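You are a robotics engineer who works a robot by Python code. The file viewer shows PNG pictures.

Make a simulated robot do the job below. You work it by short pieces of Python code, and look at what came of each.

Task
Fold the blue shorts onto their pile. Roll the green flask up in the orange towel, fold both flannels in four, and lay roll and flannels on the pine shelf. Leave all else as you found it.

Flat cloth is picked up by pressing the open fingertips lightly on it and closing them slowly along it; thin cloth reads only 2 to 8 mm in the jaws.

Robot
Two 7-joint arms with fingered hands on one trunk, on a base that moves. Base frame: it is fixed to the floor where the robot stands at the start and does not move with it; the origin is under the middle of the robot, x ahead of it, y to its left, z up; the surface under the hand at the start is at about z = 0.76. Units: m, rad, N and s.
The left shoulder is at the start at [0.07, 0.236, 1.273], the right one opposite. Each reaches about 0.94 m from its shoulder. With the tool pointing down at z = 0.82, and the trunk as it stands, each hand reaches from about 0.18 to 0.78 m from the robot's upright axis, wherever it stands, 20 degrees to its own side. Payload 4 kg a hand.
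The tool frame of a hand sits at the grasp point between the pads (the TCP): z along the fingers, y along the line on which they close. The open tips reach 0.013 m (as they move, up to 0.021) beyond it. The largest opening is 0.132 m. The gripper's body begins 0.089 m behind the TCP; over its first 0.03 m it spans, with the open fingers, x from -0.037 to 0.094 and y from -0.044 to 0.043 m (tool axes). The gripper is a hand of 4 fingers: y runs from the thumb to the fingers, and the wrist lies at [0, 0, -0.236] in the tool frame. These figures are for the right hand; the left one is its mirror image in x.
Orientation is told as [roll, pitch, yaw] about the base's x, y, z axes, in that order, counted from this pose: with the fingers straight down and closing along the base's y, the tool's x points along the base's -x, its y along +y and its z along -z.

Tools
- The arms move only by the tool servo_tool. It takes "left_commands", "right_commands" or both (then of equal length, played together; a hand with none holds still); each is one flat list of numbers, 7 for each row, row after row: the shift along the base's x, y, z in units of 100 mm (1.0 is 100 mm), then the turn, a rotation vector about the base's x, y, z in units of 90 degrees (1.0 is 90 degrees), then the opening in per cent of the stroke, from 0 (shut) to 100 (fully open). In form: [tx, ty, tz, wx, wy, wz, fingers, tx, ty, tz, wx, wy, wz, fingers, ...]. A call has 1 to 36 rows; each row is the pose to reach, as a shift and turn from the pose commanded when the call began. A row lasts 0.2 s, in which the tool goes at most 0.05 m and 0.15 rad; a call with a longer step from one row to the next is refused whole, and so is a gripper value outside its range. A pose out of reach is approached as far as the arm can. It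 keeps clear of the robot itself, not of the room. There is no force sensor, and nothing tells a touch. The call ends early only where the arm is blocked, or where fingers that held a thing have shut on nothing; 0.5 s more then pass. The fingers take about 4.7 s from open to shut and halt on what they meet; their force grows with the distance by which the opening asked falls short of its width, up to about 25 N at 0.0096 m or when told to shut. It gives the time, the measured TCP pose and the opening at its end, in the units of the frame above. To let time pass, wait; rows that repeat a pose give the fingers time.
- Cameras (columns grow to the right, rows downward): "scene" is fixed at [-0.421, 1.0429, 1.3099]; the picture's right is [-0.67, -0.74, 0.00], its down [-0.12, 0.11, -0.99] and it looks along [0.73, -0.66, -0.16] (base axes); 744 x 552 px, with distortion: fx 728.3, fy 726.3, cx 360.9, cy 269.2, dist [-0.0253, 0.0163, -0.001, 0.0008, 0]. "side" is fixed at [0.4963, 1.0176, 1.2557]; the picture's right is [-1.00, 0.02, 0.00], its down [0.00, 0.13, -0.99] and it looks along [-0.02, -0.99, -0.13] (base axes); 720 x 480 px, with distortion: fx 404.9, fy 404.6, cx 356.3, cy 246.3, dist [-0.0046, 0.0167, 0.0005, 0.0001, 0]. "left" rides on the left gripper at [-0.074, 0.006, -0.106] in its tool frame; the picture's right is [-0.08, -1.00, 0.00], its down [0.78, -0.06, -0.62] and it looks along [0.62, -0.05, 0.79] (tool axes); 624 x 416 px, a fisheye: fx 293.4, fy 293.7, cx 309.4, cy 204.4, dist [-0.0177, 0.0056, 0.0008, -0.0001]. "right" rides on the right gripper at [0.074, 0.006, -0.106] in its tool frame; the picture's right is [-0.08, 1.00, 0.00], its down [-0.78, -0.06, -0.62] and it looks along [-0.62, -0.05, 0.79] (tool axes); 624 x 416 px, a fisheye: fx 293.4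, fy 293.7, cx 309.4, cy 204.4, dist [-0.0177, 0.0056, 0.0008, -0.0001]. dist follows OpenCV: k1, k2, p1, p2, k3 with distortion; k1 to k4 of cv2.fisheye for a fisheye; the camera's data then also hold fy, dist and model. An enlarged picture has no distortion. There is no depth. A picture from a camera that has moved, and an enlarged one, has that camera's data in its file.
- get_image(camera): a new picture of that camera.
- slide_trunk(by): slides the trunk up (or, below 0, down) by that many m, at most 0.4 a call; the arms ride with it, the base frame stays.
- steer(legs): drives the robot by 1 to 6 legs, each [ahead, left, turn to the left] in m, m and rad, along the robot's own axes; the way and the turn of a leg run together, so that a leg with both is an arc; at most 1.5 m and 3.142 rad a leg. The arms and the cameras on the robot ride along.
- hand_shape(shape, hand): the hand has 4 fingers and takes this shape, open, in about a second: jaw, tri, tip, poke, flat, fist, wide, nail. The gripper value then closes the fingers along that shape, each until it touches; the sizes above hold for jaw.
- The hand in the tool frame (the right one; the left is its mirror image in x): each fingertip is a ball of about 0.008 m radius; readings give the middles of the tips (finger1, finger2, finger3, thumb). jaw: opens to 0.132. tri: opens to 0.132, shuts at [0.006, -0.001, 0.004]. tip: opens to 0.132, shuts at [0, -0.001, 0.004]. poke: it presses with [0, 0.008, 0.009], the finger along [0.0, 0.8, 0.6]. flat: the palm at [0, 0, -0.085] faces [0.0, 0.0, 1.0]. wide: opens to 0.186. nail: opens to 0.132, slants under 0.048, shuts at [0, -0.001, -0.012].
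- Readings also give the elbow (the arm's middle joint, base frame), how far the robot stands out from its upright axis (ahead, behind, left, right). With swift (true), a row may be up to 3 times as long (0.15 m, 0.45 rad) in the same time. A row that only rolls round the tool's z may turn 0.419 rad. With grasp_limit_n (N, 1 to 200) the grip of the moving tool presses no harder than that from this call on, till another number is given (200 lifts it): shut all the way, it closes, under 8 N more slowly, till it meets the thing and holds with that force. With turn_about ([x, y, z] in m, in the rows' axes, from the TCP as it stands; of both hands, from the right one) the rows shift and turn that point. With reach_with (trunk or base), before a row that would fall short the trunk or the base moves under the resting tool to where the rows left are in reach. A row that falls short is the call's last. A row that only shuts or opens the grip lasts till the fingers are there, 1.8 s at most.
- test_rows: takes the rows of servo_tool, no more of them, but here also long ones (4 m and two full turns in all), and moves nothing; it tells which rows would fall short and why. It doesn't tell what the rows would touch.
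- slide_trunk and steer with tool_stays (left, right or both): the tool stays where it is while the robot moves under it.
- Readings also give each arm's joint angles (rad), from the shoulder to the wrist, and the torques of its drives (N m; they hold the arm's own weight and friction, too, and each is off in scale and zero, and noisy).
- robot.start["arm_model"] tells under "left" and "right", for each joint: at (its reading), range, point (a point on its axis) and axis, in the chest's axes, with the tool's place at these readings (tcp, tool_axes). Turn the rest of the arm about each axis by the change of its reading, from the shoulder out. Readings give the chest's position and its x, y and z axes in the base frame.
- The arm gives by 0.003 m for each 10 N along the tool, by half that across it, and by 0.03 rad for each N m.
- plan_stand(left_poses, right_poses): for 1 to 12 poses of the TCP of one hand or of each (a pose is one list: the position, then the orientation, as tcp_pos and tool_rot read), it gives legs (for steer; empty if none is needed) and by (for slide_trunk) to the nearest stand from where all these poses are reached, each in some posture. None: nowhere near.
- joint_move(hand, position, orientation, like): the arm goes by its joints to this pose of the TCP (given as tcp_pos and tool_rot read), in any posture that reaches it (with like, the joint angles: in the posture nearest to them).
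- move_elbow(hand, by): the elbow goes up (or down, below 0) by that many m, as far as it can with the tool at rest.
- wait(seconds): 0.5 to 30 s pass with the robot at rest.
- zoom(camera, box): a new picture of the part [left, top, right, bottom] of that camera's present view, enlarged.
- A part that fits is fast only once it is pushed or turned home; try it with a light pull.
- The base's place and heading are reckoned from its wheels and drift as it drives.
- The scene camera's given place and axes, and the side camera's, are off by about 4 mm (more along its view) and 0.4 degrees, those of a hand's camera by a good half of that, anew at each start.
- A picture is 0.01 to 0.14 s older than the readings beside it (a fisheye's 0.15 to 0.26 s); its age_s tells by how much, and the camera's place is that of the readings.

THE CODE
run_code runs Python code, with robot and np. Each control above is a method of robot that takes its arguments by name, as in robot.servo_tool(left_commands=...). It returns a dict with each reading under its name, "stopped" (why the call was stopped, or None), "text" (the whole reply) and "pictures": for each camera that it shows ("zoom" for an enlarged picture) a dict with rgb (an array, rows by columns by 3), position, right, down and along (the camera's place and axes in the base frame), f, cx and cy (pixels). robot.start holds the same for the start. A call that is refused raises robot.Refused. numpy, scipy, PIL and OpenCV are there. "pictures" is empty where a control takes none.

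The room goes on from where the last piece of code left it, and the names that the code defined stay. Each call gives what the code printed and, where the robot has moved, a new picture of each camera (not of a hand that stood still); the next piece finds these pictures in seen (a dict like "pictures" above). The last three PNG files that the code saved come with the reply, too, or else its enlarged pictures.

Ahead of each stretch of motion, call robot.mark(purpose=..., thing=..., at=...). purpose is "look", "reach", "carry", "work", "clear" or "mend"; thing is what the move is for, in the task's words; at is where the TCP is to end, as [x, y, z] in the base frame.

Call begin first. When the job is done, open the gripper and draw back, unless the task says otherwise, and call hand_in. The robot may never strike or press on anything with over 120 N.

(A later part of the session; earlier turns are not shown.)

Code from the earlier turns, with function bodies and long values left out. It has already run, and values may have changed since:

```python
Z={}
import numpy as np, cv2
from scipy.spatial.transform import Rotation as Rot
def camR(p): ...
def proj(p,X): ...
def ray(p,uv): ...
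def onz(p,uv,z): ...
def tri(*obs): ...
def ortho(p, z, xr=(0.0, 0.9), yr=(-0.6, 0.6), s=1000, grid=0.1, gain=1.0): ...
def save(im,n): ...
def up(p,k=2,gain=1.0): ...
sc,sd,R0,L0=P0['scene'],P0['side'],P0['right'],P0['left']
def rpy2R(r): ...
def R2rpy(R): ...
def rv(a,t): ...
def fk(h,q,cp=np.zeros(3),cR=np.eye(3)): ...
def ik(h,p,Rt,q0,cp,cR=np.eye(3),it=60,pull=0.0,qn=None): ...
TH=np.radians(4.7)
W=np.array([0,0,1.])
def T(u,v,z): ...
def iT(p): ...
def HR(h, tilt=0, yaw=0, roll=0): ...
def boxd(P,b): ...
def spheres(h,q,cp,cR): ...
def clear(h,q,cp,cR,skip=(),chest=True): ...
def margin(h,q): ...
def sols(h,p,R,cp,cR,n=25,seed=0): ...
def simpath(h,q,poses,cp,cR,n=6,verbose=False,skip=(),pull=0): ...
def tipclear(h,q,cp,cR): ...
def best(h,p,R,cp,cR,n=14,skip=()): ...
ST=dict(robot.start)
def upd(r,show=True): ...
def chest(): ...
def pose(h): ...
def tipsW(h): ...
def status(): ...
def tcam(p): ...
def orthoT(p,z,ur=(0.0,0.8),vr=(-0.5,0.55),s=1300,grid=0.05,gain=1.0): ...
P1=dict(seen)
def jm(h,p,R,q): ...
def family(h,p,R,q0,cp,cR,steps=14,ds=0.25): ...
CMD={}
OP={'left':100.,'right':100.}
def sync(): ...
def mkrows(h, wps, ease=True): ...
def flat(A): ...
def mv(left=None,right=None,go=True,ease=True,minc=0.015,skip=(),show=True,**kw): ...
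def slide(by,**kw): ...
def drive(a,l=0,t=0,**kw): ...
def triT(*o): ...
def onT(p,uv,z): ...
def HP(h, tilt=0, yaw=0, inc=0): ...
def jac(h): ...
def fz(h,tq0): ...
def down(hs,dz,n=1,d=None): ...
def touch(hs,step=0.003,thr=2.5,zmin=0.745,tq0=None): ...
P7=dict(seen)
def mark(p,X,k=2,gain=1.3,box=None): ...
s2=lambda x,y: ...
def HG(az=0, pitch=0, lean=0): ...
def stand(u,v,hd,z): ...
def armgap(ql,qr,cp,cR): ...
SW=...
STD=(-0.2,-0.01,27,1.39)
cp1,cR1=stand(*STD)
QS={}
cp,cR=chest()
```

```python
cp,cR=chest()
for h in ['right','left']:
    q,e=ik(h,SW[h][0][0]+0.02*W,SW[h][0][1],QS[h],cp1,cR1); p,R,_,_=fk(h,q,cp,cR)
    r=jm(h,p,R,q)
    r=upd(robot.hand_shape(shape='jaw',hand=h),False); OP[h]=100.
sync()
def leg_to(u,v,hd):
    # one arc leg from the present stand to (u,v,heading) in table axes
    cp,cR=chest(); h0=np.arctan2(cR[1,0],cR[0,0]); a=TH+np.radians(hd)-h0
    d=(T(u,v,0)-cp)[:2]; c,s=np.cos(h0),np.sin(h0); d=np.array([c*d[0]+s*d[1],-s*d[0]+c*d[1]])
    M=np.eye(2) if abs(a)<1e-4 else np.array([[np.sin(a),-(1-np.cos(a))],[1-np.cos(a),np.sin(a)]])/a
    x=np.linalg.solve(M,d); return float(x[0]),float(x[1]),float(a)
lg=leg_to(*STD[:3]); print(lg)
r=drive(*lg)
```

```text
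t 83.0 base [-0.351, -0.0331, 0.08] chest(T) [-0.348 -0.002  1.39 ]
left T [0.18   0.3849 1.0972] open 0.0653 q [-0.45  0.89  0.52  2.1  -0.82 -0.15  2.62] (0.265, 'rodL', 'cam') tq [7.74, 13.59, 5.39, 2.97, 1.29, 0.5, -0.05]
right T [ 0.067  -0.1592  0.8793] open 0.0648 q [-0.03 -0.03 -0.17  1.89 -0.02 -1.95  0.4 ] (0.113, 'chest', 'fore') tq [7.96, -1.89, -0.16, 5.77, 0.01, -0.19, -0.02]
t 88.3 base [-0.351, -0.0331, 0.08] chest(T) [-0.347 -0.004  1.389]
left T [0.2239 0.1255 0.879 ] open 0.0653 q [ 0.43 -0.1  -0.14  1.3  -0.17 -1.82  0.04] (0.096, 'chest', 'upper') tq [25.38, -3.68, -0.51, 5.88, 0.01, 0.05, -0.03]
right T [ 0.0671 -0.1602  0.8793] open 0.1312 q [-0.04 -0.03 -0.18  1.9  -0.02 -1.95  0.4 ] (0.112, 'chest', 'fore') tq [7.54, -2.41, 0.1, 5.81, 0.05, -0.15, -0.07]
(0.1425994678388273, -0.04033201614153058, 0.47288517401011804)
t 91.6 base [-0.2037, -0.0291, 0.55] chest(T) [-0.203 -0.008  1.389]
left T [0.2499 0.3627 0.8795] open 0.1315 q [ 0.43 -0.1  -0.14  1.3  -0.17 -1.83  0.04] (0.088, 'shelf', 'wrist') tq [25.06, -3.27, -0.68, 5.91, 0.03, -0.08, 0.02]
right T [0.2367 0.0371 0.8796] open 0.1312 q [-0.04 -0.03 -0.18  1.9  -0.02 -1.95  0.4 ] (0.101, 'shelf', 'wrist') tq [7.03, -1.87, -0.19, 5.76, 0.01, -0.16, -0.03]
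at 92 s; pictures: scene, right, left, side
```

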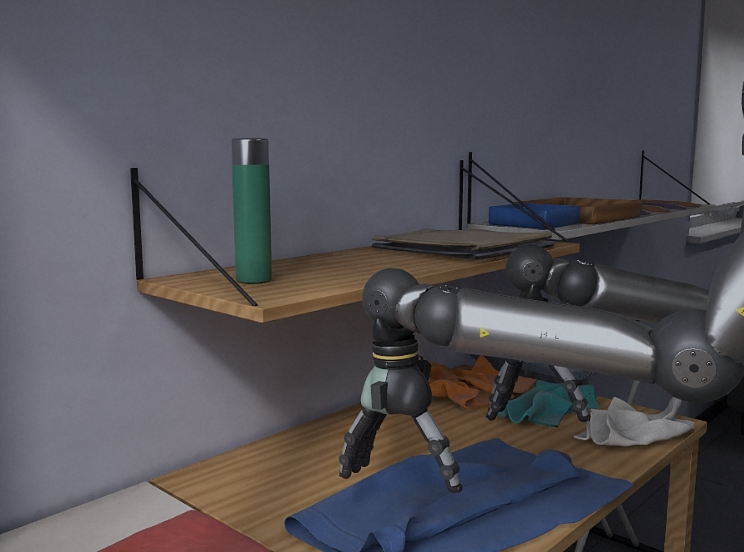

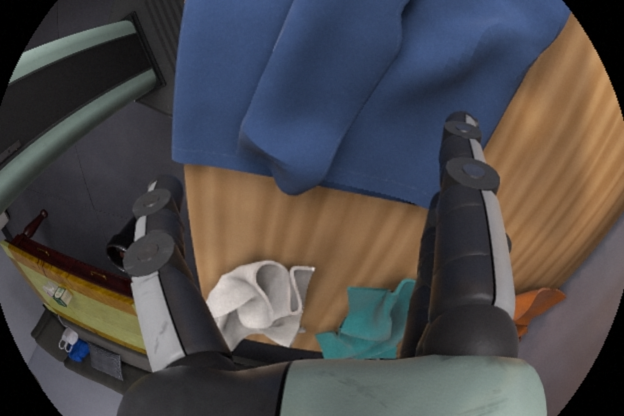

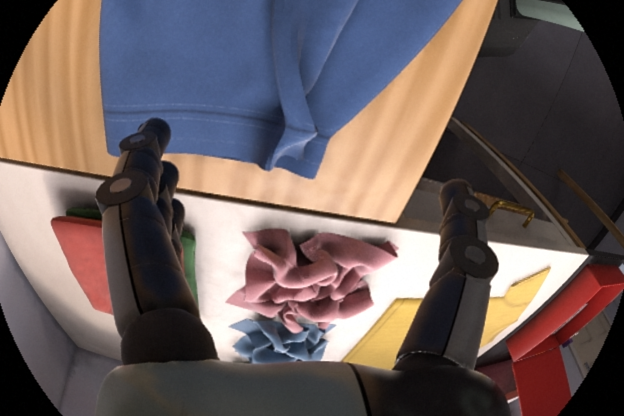

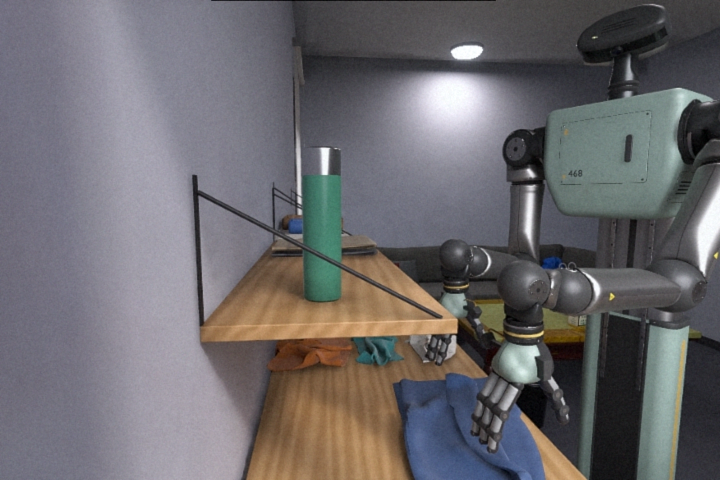

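```python
P8=dict(seen)
a=orthoT(P8['left'],0.755,(0.05,0.47),(0.2,0.55),2000,gain=1.2); b=orthoT(P8['right'],0.76,(0.05,0.47),(-0.2,0.2),2000,gain=1.2)
save(np.hstack([a,b]),'a')
print('table corner',onT(P8['left'],[(397,222)],0.75),'waist lower corner',onT(P8['left'],[(314,179)],0.755),'hem corner',onT(P8['right'],[(172,158)],0.759))
print('standing corner',triT((P8['left'],(266,168)),(P7['left'],(239,159))), 'notch',triT((P8['right'],(405,12)),(P7['left'],(466,99))))
```

```text
table corner [0.104  0.4768 0.75  ] waist lower corner [0.2153 0.4351 0.755 ] hem corner [ 0.0991 -0.0433  0.759 ]
standing corner (array([0.2627, 0.4096, 0.7883]), [0.0016, 0.0016]) notch (array([0.278 , 0.1232, 0.7653]), [0.0004, 0.0004])
at 92 s; pictures: a.png
```

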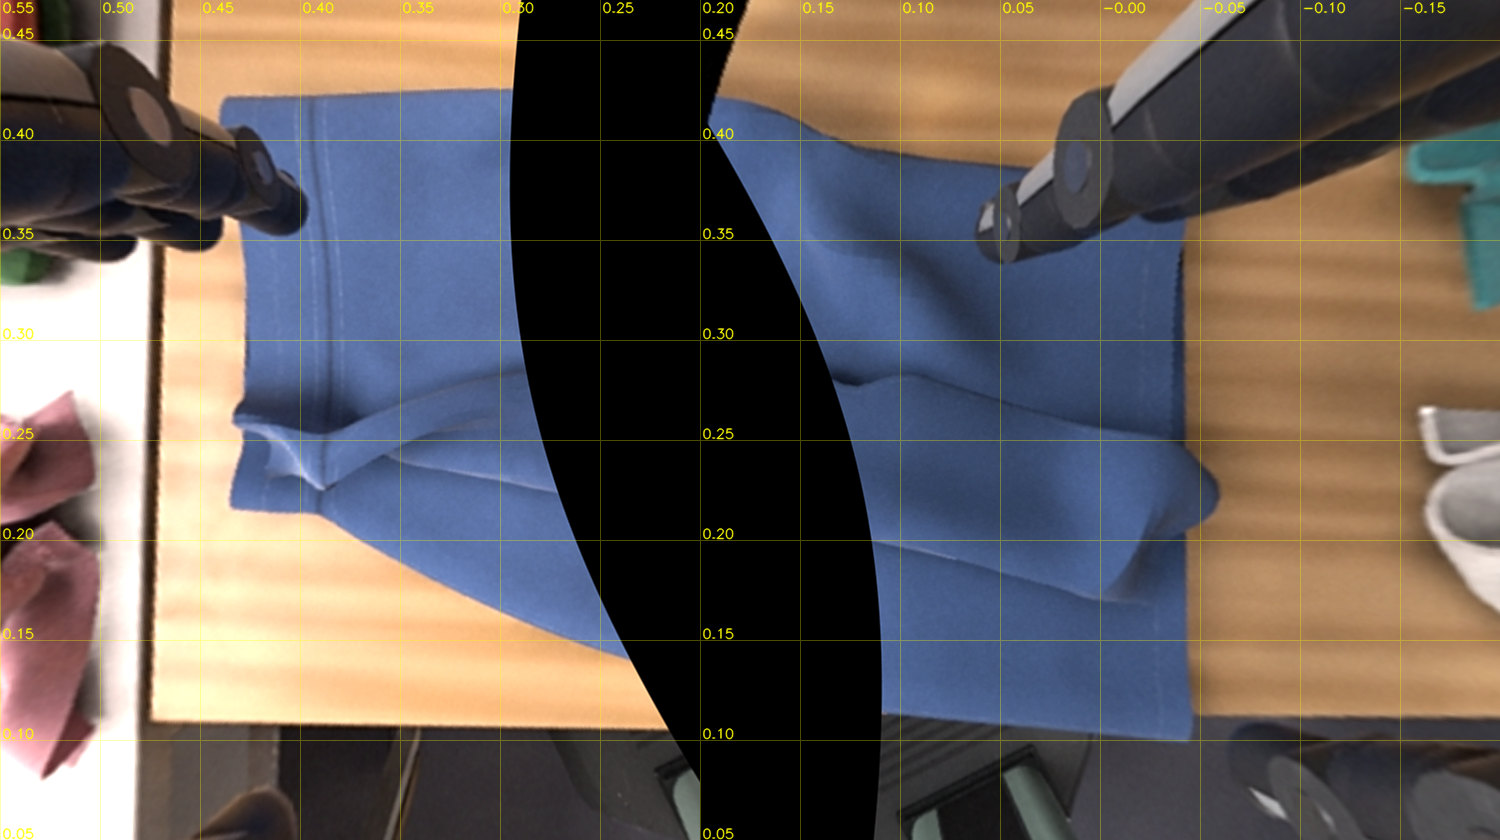

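```python
robot.mark(purpose='mend',thing='blue shorts',at=list(T(0.12,0.34,0.787)))
r=mv(left=[(T(0.256,0.335,0.81),HG(8,-11),74,6),(T(0.252,0.335,0.787),HG(8,-12),70,3),(T(0.185,0.335,0.787),None,70,7)],
     right=[(T(0.240,0.028,0.812),HG(10,-11),74,6),(T(0.236,0.028,0.789),HG(10,-12),70,3),(T(0.160,0.028,0.789),None,70,7)])
z2=robot.zoom(camera='side',box=[385,340,585,480])
```

```text
left rows 16 maxstep 0.017 0.025 sim [ 0.31 -0.07 -0.19  1.2  -0.18 -1.73  0.06] ((0.059, 'shelf', 'wrist'), 0.19, np.float64(0.0))
right rows 16 maxstep 0.016 0.030 sim [-0.18 -0.06 -0.2   1.76  0.03 -1.78  0.46] ((0.075, 'shelf', 'wrist'), 0.06, np.float64(0.0))
  >> ["left joints allow a turn about the tool's z of: [4.189, -3.665]", "right joints allow a turn about the tool's z of: [3.316, -1.222]"]
t 95.3 base [-0.2037, -0.0292, 0.55] chest(T) [-0.204 -0.008  1.39 ]
left T [0.1848 0.3352 0.787 ] open 0.0926 q [ 0.3  -0.07 -0.2   1.21 -0.17 -1.73  0.06] (0.098, 'table', 'palm') tq [21.7, -3.17, -0.47, 4.95, 0.11, -0.45, 0.03]
right T [0.1601 0.0287 0.7888] open 0.0926 q [-0.18 -0.05 -0.21  1.77  0.04 -1.78  0.45] (0.099, 'table', 'palm') tq [4.97, -3.26, 0.05, 5.37, -0.04, -0.51, -0.08]
at 95 s; pictures: scene, right, left, side, 110_zoom.png
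```

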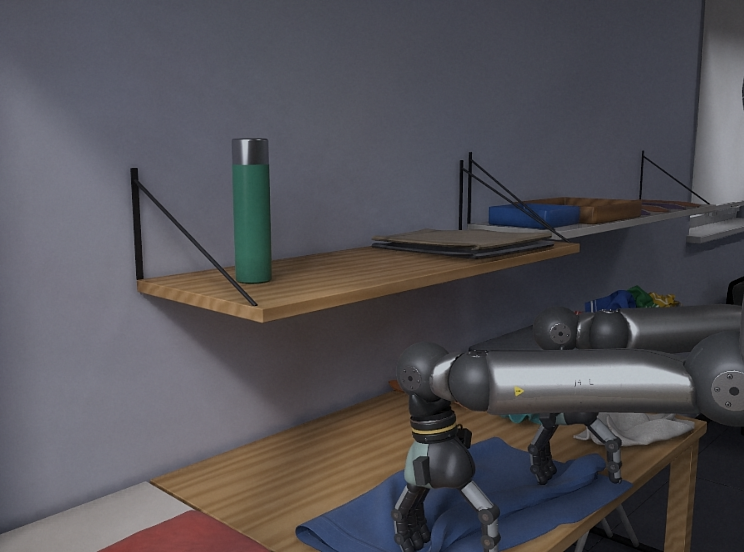

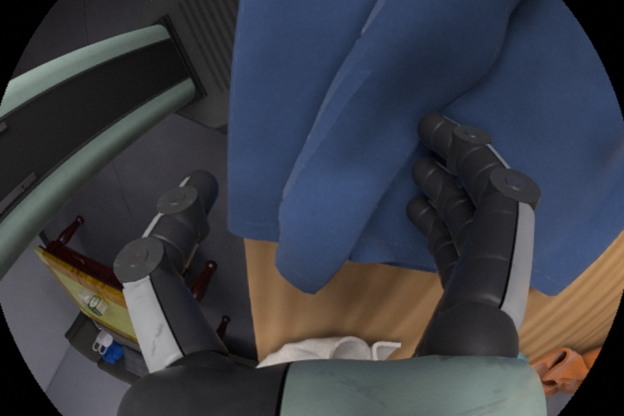

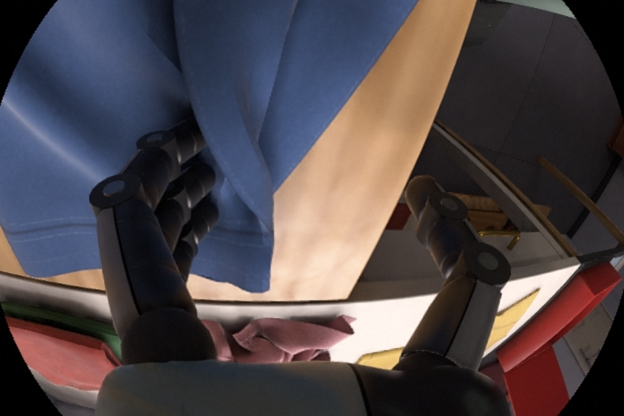

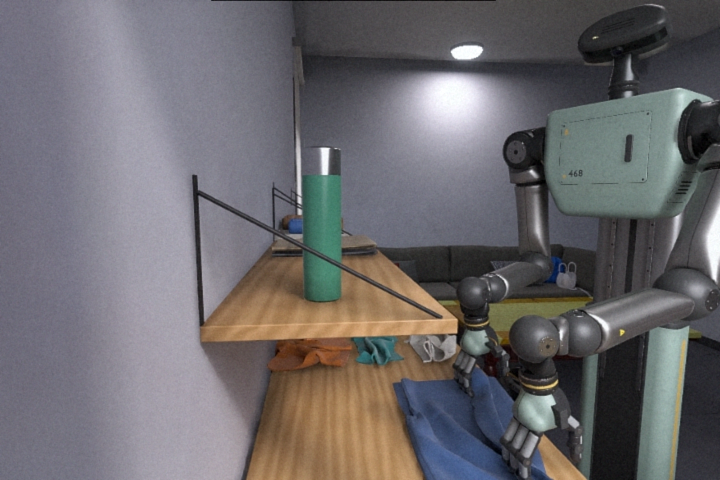

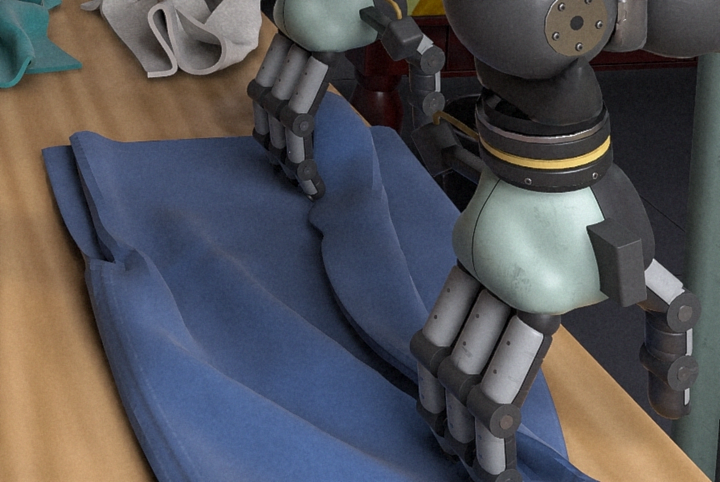

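```python
r=mv(left=[(T(0.172,0.333,0.799),None,70,2),(T(0.12,0.325,0.803),HG(8,-8),70,5),(T(0.09,0.32,0.80),HG(8,-4),70,3)],
     right=[(T(0.145,0.030,0.791),None,70,2),(T(0.085,0.033,0.791),HG(10,-10),70,5),(T(0.045,0.035,0.787),HG(10,-4),70,3)])
z2=robot.zoom(camera='side',box=[385,340,585,480])
```

```text
left rows 10 maxstep 0.012 0.030 sim [-0.07 -0.01 -0.15  1.72 -0.21 -1.71  0.04] ((0.102, 'table', 'palm'), 0.22, np.float64(0.0))
right rows 10 maxstep 0.017 0.048 sim [-0.36  0.21 -0.63  1.97  0.1  -1.6   0.84] ((0.1, 'table', 'palm'), 0.23, np.float64(0.0))
  >> ["left joints allow a turn about the tool's z of: [2.443, -4.014]", "right joints allow a turn about the tool's z of: [2.967, -4.712]"]
t 98.0 base [-0.2037, -0.0292, 0.55] chest(T) [-0.205 -0.009  1.389]
left T [0.0894 0.3197 0.8001] open 0.0926 q [-0.07 -0.   -0.16  1.72 -0.2  -1.72  0.04] (0.113, 'table', 'palm') tq [11.98, -1.65, -0.72, 5.77, 0.13, 0.03, 0.06]
right T [0.0448 0.035  0.7877] open 0.0926 q [-0.37  0.2  -0.62  1.97  0.1  -1.6   0.83] (0.111, 'table', 'palm') tq [0.71, -2.54, 0.22, 6.01, -0.09, -0.19, -0.09]
at 98 s; pictures: scene, right, left, side, 114_zoom.png
```

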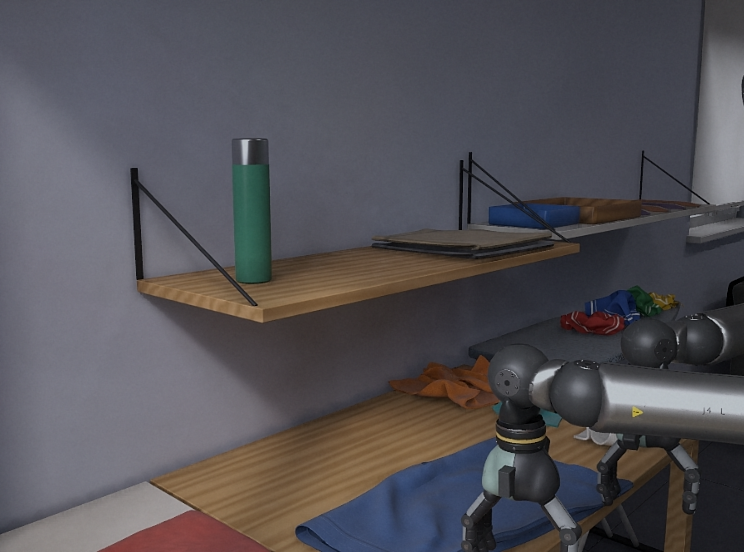

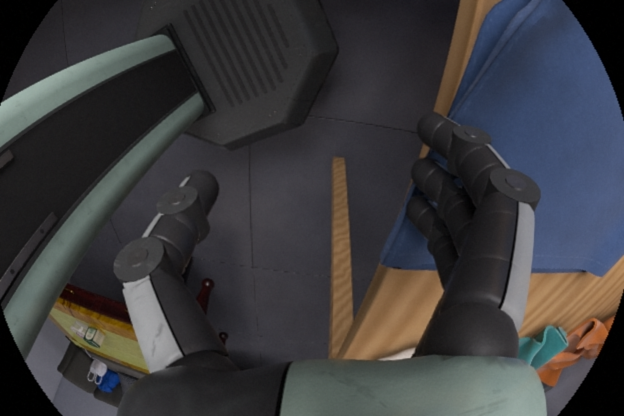

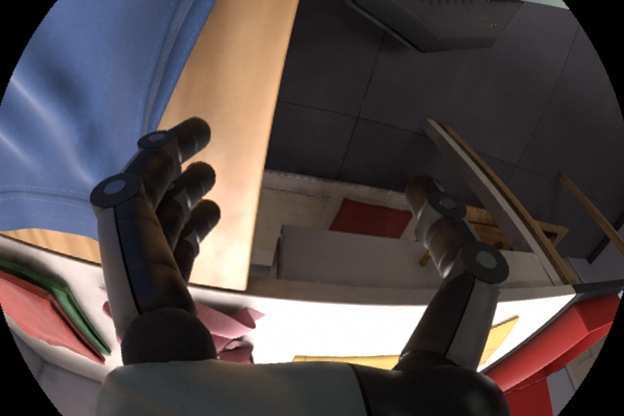

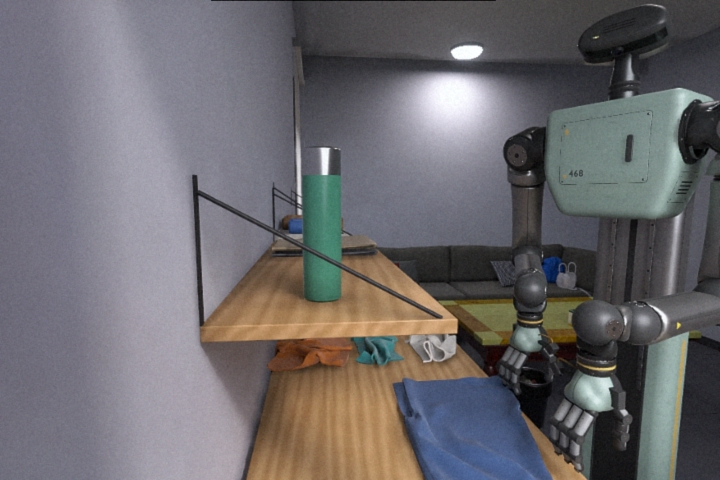

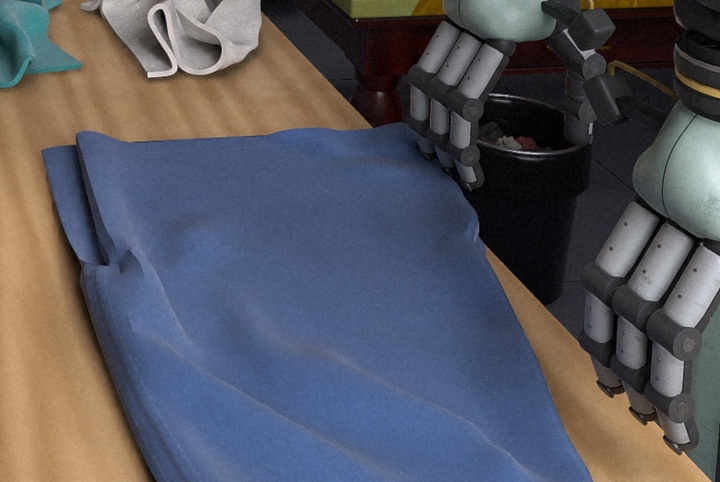

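```python
def mv(left=None,right=None,go=True,ease=True,minc=0.015,ming=0.012,skip=(),show=True,force=False,**kw):
    A={h:mkrows(h,w,ease) for h,w in [('left',left),('right',right)] if w}
    n=max(len(a) for a in A.values())
    for h in A: A[h]=np.vstack([A[h]]+[A[h][-1:]]*(n-len(A[h])))
    cp,cR=chest(); ok=True; Q={h:[np.array(ST[h+'_joint angles'])]*n for h in ['left','right']}
    for h,a in A.items():
        p0,R0=CMD[h]; poses=[(p0+x[:3],Rot.from_rotvec(x[3:6]).as_matrix()@R0) for x in a]
        d=np.diff(np.vstack([np.zeros(7),a]),axis=0)
        o=simpath(h,np.array(ST[h+'_joint angles']),poses,cp,cR,n=1,skip=skip); Q[h]=o[0]
        print(h,'rows',n,'maxstep %.3f %.3f'%(np.linalg.norm(d[:,:3],axis=1).max(),np.linalg.norm(d[:,3:6],axis=1).max()),'sim',o[0][-1].round(2),o[1],o[2],float(o[3]))
        if o[1][0]<minc: ok=False
    g=min(armgap(a,b,cp,cR) for a,b in zip(Q['left'],Q['right']))
    if g<0.06: print('armgap',g)
    if g<ming: ok=False
    args={h+'_commands':flat(a) for h,a in A.items()}
    t=robot.test_rows(**args); short=[(k,v) for k,v in t.items() if 'short' in k and k not in('text',)]
    if short or not go: print('TEST',[l for l in t['text'].split('\n') if 'fingertips' not in l])
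    if not go: return t
    if not ok or (short and not force): print('NOT RUN'); return None
    r=robot.servo_tool(**args,**kw); upd(r,show)
    for h,a in A.items():
        p0,R0=CMD[h]; CMD[h]=(p0+a[-1,:3],Rot.from_rotvec(a[-1,3:6]).as_matrix()@R0); OP[h]=float(np.clip(a[-1,6],0,100))
        err=np.linalg.norm(CMD[h][0]-pose(h)[0])
        if r.get('stopped') or err>0.014: print('  resync',h,round(err,4)); CMD[h]=pose(h)
    return r
def upd(r,show=True):
    for k,v in r.items():
        if k not in('pictures','text'): ST[k]=v
    if r.get('stopped'): print('STOPPED',r['stopped'])
    extra=[l for l in r['text'].split('\n') if not any(l.startswith(x) for x in ['time','left_','right_','trunk travel','robot x','stands out','chest ','left joints allow','right joints allow','stopped'])]
    if extra: print('  >>',extra)
    if show: status()
    return r
robot.mark(purpose='reach',thing='blue shorts',at=list(T(0.375,0.2,0.77)))
r=mv(left=[(T(0.095,0.315,0.84),HG(20,0),70,3),(T(0.12,0.27,0.885),HG(55,0),68,5),(T(0.13,0.24,0.89),HG(75,0,-3),66,4)],
     right=[(T(0.075,0.035,0.835),HG(22,2),70,3),(T(0.20,0.07,0.875),HG(55,3,-3),68,5),(T(0.30,0.13,0.865),HG(75,3,-8),66,4)])
```

```text
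left rows 12 maxstep 0.017 0.136 sim [-0.01  0.07 -0.52  1.93  0.24 -1.85  1.14] (0.103, 'chest', 'fore') 0.12 0.0
right rows 12 maxstep 0.039 0.126 sim [ 0.17  0.01 -0.34  1.64 -0.3  -1.69 -0.21] (0.088, 'shelf', 'palm') 0.21 0.0
armgap 0.04
t 100.9 base [-0.2038, -0.0292, 0.55] chest(T) [-0.204 -0.008  1.389]
left T [0.13   0.2402 0.8906] open 0.088 q [-0.    0.08 -0.54  1.94  0.24 -1.85  1.16] (0.102, 'chest', 'fore') tq [12.01, -4.15, 0.27, 5.44, -0.02, 0.07, -0.04]
right T [0.2999 0.1303 0.8649] open 0.0872 q [ 0.17  0.01 -0.34  1.65 -0.28 -1.69 -0.23] (0.088, 'shelf', 'palm') tq [9.96, -3.15, 1.11, 6.13, 0.27, 0.23, 0.02]
at 101 s; pictures: scene, right, left, side
```

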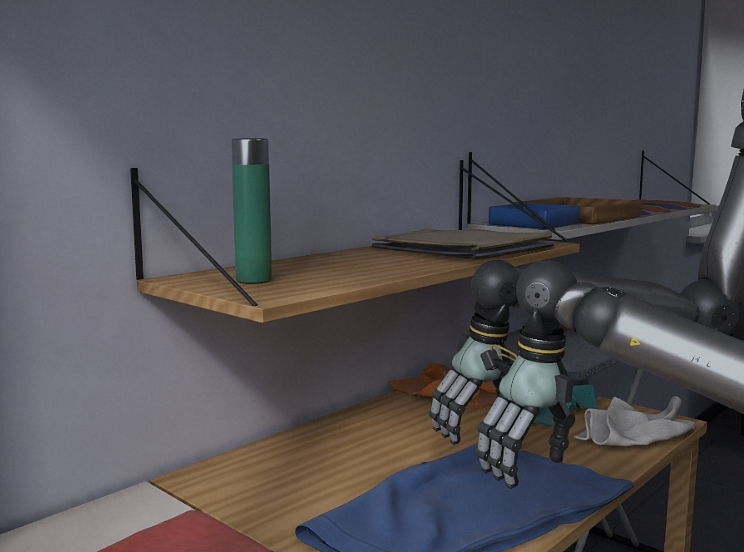

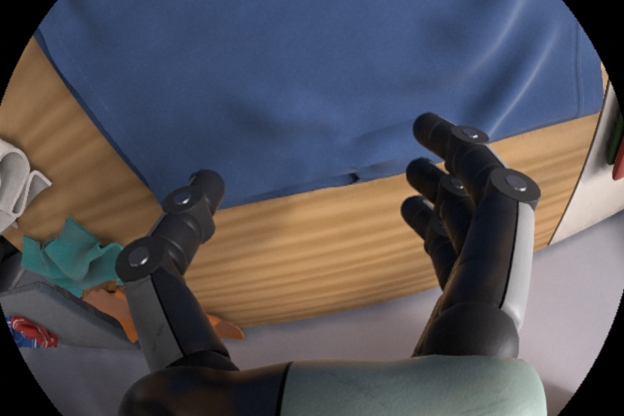

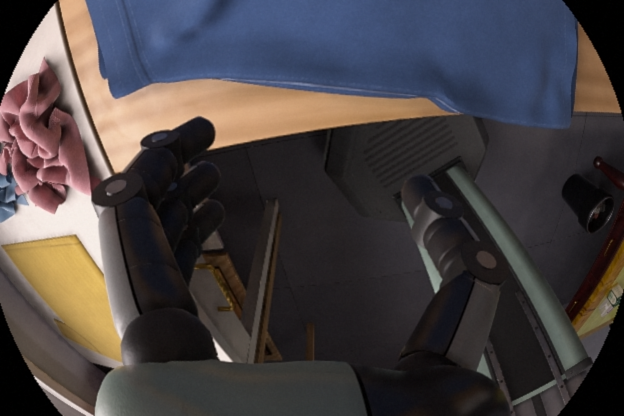

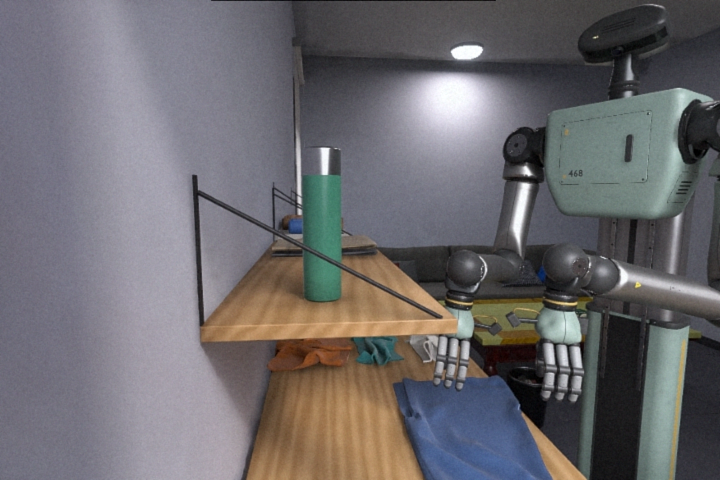

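```python
P9=dict(seen)
a=orthoT(P9['left'],0.76,(0.05,0.25),(-0.1,0.5),2000,gain=1.3); b=orthoT(P9['right'],0.765,(0.22,0.47),(-0.1,0.5),2000,gain=1.3)
save(np.vstack([b,a]),'a')
z1=robot.zoom(camera='scene',box=[280,400,640,552])['pictures']['zoom']; save(up(z1,1.5,1.6),'b')
```

```text
at 101 s; pictures: a.png, b.png
```

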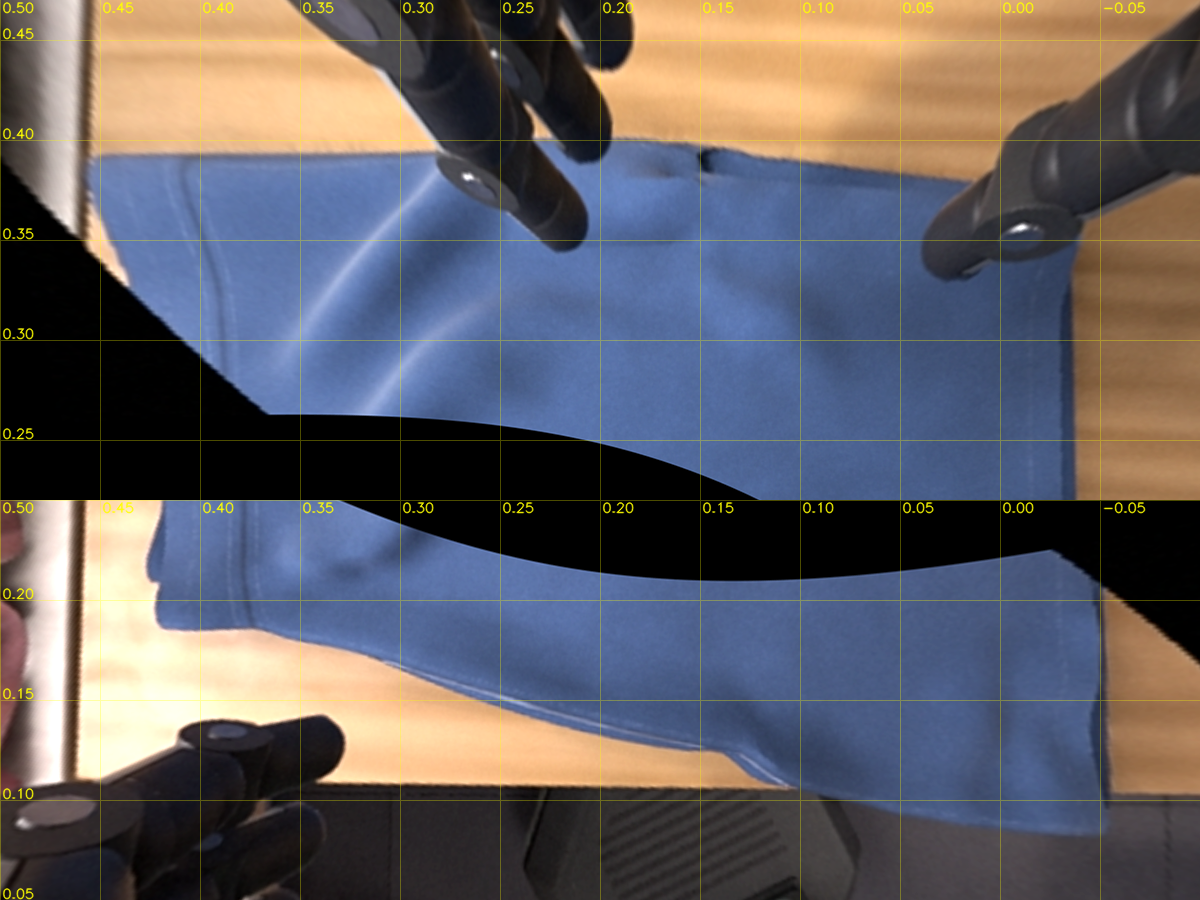

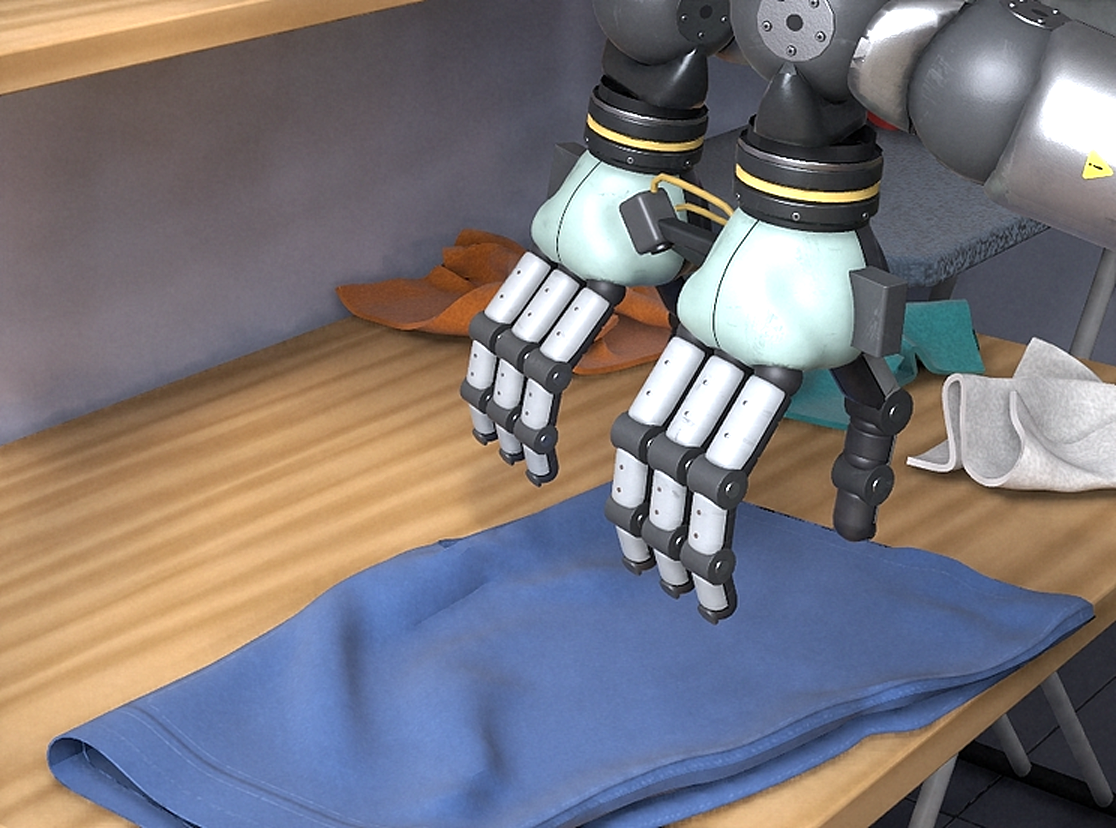

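```python
r=mv(left=[(T(0.156,0.205,0.83),HG(90,0,-3),60,5),(T(0.163,0.194,0.785),HG(92,1,-3),57,5)],
     right=[(T(0.36,0.18,0.81),HG(88,1,-6),60,5),(T(0.376,0.194,0.788),HG(92,1,-3),57,5)],ming=0.008,minc=0.012)
def touch2(hs,step=0.002,lag=0.002,zmin=0.755):
    act=list(hs); tq0={h:np.array(ST[h+'_joint torques']) for h in hs}; off={h:ST[h+'_tcp_pos'][2]-CMD[h][0][2] for h in hs}
    while act:
        r=down(act,{h:step for h in act})
        for h in list(act):
            l=ST[h+'_tcp_pos'][2]-CMD[h][0][2]-off[h]
            print(h,'cmd %.4f meas %.4f lag %.4f'%(CMD[h][0][2],ST[h+'_tcp_pos'][2],l),'F %.1f'%fz(h,tq0[h]),np.array(ST[h+'_fingertips'])[:,2])
            if l>lag or CMD[h][0][2]-step<zmin or r.get('stopped'): act.remove(h)
    return tq0
if r: TQ=touch2(['left','right'],step=0.003,lag=0.0018)
```

```text
left rows 10 maxstep 0.019 0.075 sim [ 0.04 -0.01 -0.65  1.55  0.36 -1.54  1.44] (0.097, 'table', 'palm') 0.17 0.0
right rows 10 maxstep 0.026 0.064 sim [ 0.55 -0.08 -0.32  0.87 -0.37 -1.35 -0.47] (0.013, 'shelf', 'wrist') 0.32 0.0
armgap 0.012
t 103.4 base [-0.2038, -0.0292, 0.55] chest(T) [-0.204 -0.008  1.389]
left T [0.1626 0.1938 0.7852] open 0.0767 q [ 0.04 -0.01 -0.66  1.56  0.37 -1.55  1.43] (0.097, 'table', 'palm') tq [14.1, -6.78, -0.38, 5.53, 0.04, 0.18, 0.02]
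right T [0.3759 0.1943 0.7879] open 0.0764 q [ 0.54 -0.08 -0.32  0.89 -0.37 -1.36 -0.47] (0.014, 'shelf', 'wrist') tq [15.58, -3.79, 1.04, 5.6, 0.23, 0.12, -0.05]
left cmd 0.7820 meas 0.7823 lag 0.0001 F 0.4 [0.0052 0.0045 0.0063 0.004 ]
right cmd 0.7850 meas 0.7850 lag 0.0001 F 0.4 [0.0053 0.0044 0.0053 0.0042]
left cmd 0.7790 meas 0.7795 lag 0.0003 F 0.5 [0.0052 0.0045 0.0063 0.004 ]
right cmd 0.7820 meas 0.7818 lag -0.0001 F 0.1 [0.0053 0.0044 0.0053 0.0042]
left cmd 0.7760 meas 0.7765 lag 0.0003 F 0.8 [0.0052 0.0045 0.0063 0.004 ]
right cmd 0.7790 meas 0.7794 lag 0.0005 F 1.0 [0.0053 0.0044 0.0053 0.0042]
left cmd 0.7730 meas 0.7745 lag 0.0013 F 3.7 [0.0052 0.0045 0.0063 0.0029]
right cmd 0.7760 meas 0.7770 lag 0.0011 F 1.6 [0.0053 0.0044 0.0053 0.0042]
left cmd 0.7700 meas 0.7741 lag 0.0039 F 6.6 [0.0052 0.0045 0.0063 0.0029]
right cmd 0.7730 meas 0.7747 lag 0.0018 F 2.3 [0.0053 0.0044 0.0053 0.0034]
at 107 s; pictures: scene, right, left, side
```

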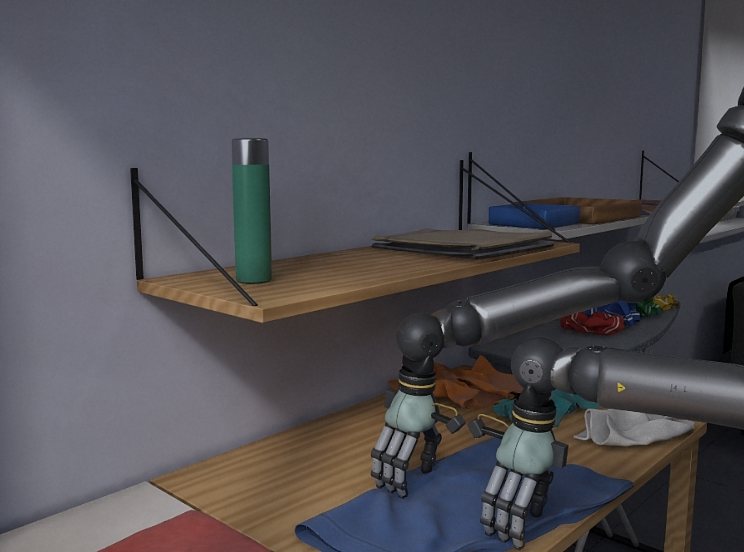

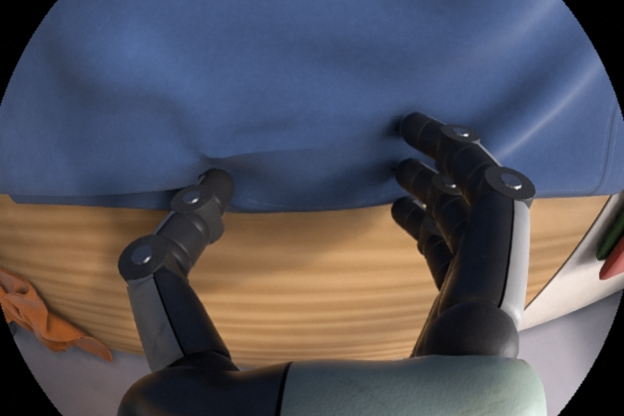

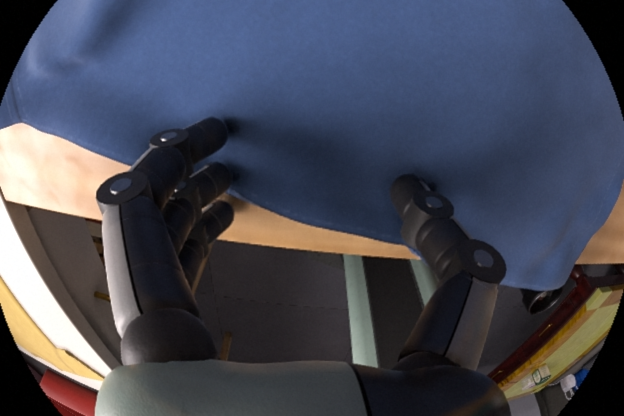

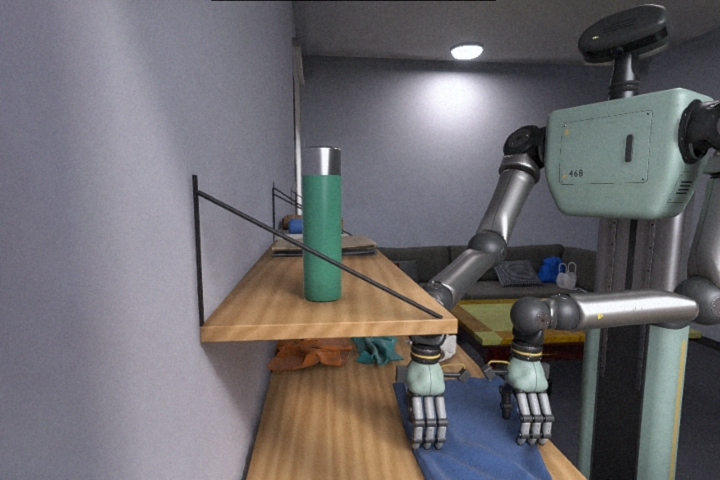

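```python
robot.mark(purpose='work',thing='blue shorts',at=list(CMD['right'][0]))
r=mv(left=[(CMD['left'][0]-0.0005*W,None,None,1),(None,None,24,13)],right=[(CMD['right'][0]-0.004*W,None,None,1),(None,None,24,13)],ease=False,minc=0.0,ming=0.0)
for h in TQ: print(h,fz(h,TQ[h]),ST[h+'_fingertips'],iT(tipsW(h))[:,2])
z1=robot.zoom(camera='scene',box=[440,450,620,552])['pictures']['zoom']; save(up(z1,1,1.8),'b')
```

```text
left rows 14 maxstep 0.000 0.000 sim [ 0.04 -0.03 -0.64  1.5   0.36 -1.5   1.42] (0.081, 'table', 'palm') 0.37 0.0
right rows 14 maxstep 0.004 0.000 sim [ 0.58 -0.08 -0.34  0.77 -0.34 -1.28 -0.48] (0.029, 'shelf', 'wrist') 0.32 0.0
armgap 0.014
t 113.1 base [-0.2038, -0.0291, 0.55] chest(T) [-0.205 -0.008  1.389]
left T [0.1635 0.1941 0.7735] open 0.0297 q [ 0.04 -0.02 -0.65  1.52  0.37 -1.51  1.43] (0.086, 'table', 'palm') tq [7.91, -5.76, -0.62, 3.72, -0.08, -0.17, -0.05]
right T [0.3765 0.1968 0.7736] open 0.0286 q [ 0.57 -0.08 -0.33  0.81 -0.35 -1.3  -0.48] (0.024, 'shelf', 'wrist') tq [11.87, -1.26, 1.06, 2.72, 0.31, -0.8, -0.06]
left 7.52690938312933 [[-0.0233, 0.0223, 0.0042], [0.0002, 0.0233, 0.005], [0.0229, 0.023, 0.0054], [0.0001, -0.0208, 0.002]] [0.771  0.7689 0.7673 0.7711]
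right 8.625252646884586 [[0.022, 0.0251, 0.0031], [0.0003, 0.0213, 0.0057], [-0.0228, 0.0214, 0.0046], [-0.0007, -0.0184, 0.0016]] [0.77   0.7684 0.7708 0.7716]
at 113 s; pictures: scene, right, left, side, b.png
```

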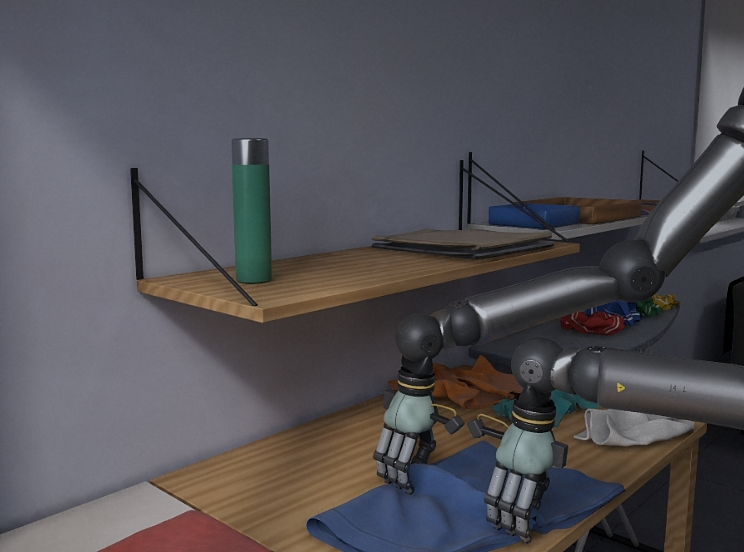

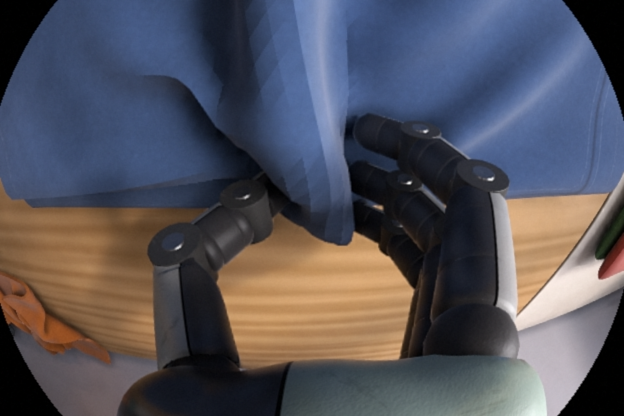

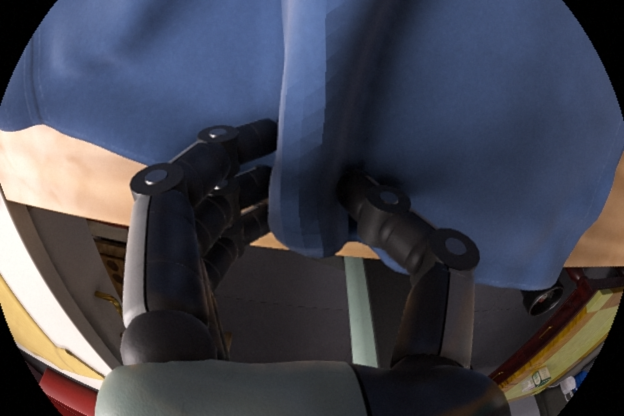

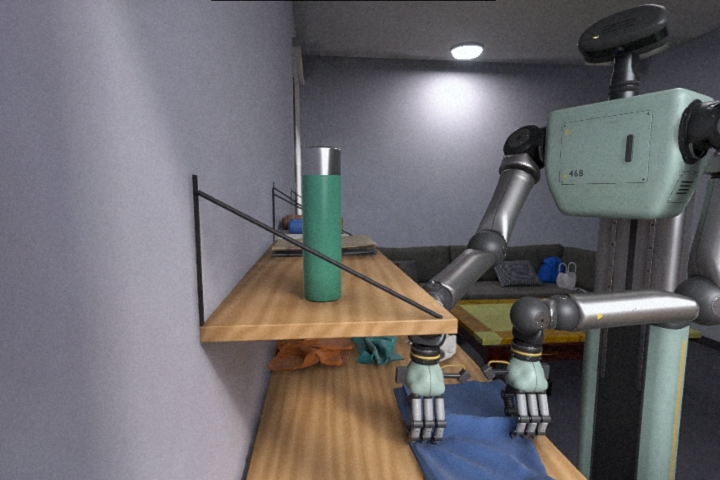

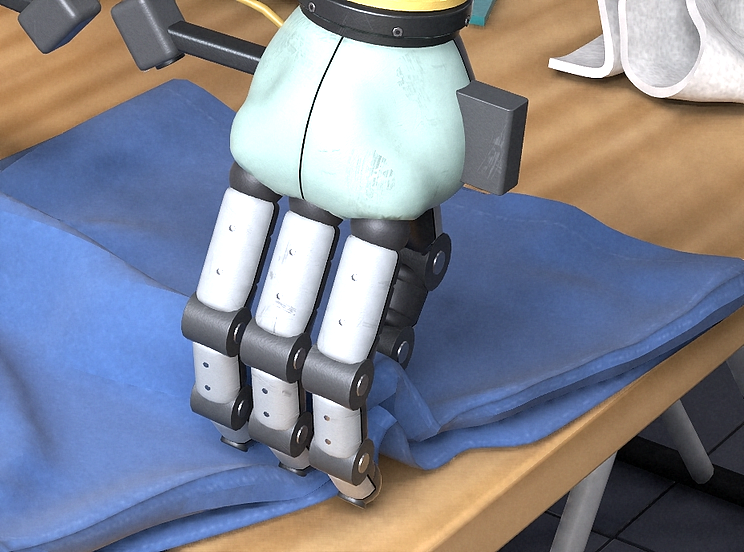

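```python
r=mv(left=[(CMD['left'][0]+0.003*W,None,0,7),(None,None,0,1)],right=[(CMD['right'][0]+0.003*W,None,0,7),(None,None,0,1)],ease=False,minc=0.0,ming=0.0)
for h in TQ: print(h,fz(h,TQ[h]),ST[h+'_fingertips'],iT(tipsW(h))[:,2])
zp=Z['pile']; zr=Z['pile_r']
print('pile front-left',triT((zp,(383,293)),(zr,(510,203))),'back-left',triT((zp,(38,266)),(zr,(575,474))),'front-right',triT((zp,(620,256)),(zr,(137,258))),'waist right',triT((zp,(208,241)),(zr,(378,496))))
print('dark front-left',triT((zp,(372,325)),(zr,(528,192))))
print('R0-P1',triT((R0,(290,122.5)),(P1['right'],(294,262))),triT((R0,(319,245.5)),(P1['right'],(305,320))))
```

```text
left rows 8 maxstep 0.000 0.000 sim [ 0.04 -0.02 -0.64  1.51  0.36 -1.51  1.42] (0.082, 'table', 'palm') 0.37 0.0
right rows 8 maxstep 0.000 0.000 sim [ 0.58 -0.08 -0.34  0.79 -0.35 -1.29 -0.48] (0.026, 'shelf', 'wrist') 0.32 0.0
armgap 0.014
t 116.6 base [-0.2038, -0.0292, 0.55] chest(T) [-0.205 -0.009  1.389]
left T [0.1631 0.1935 0.7741] open 0.0119 q [ 0.04 -0.02 -0.66  1.52  0.37 -1.52  1.43] (0.087, 'table', 'palm') tq [10.21, -5.41, -0.25, 4.33, 0.08, -0.31, -0.03]
right T [0.3766 0.196  0.7749] open 0.0124 q [ 0.56 -0.08 -0.34  0.82 -0.35 -1.3  -0.48] (0.023, 'shelf', 'wrist') tq [12.95, -0.96, 1.1, 3.83, 0.44, -0.3, -0.04]
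left 5.401743730798645 [[-0.0232, 0.009, 0.0024], [-0.0003, 0.0151, 0.0049], [0.0221, 0.0057, 0.002], [-0.0004, -0.009, 0.0003]] [0.7731 0.7695 0.7711 0.7736]
right 5.47728483640905 [[0.0241, 0.014, 0.0042], [0.0, 0.0167, 0.0057], [-0.0232, 0.0097, 0.0039], [0.0002, -0.006, -0.0011]] [0.7697 0.7696 0.7725 0.7758]
pile front-left (array([ 0.4191, -0.0503,  1.1358]), [0.0003, 0.0003]) back-left (array([ 0.6809, -0.0452,  1.1304]), [0.0005, 0.0005]) front-right (array([ 0.4139, -0.312 ,  1.1357]), [0.0014, 0.0014]) waist right (array([ 0.6831, -0.23  ,  1.1304]), [0.0039, 0.0039])
dark front-left (array([ 0.4196, -0.0395,  1.1186]), [0.0005, 0.0005])
R0-P1 (array([ 0.4256, -0.0543,  1.1171]), [0.0018, 0.0018]) (array([ 0.7011, -0.0537,  1.1087]), [0.0056, 0.0056])
at 117 s; pictures: scene, right, left, side
```

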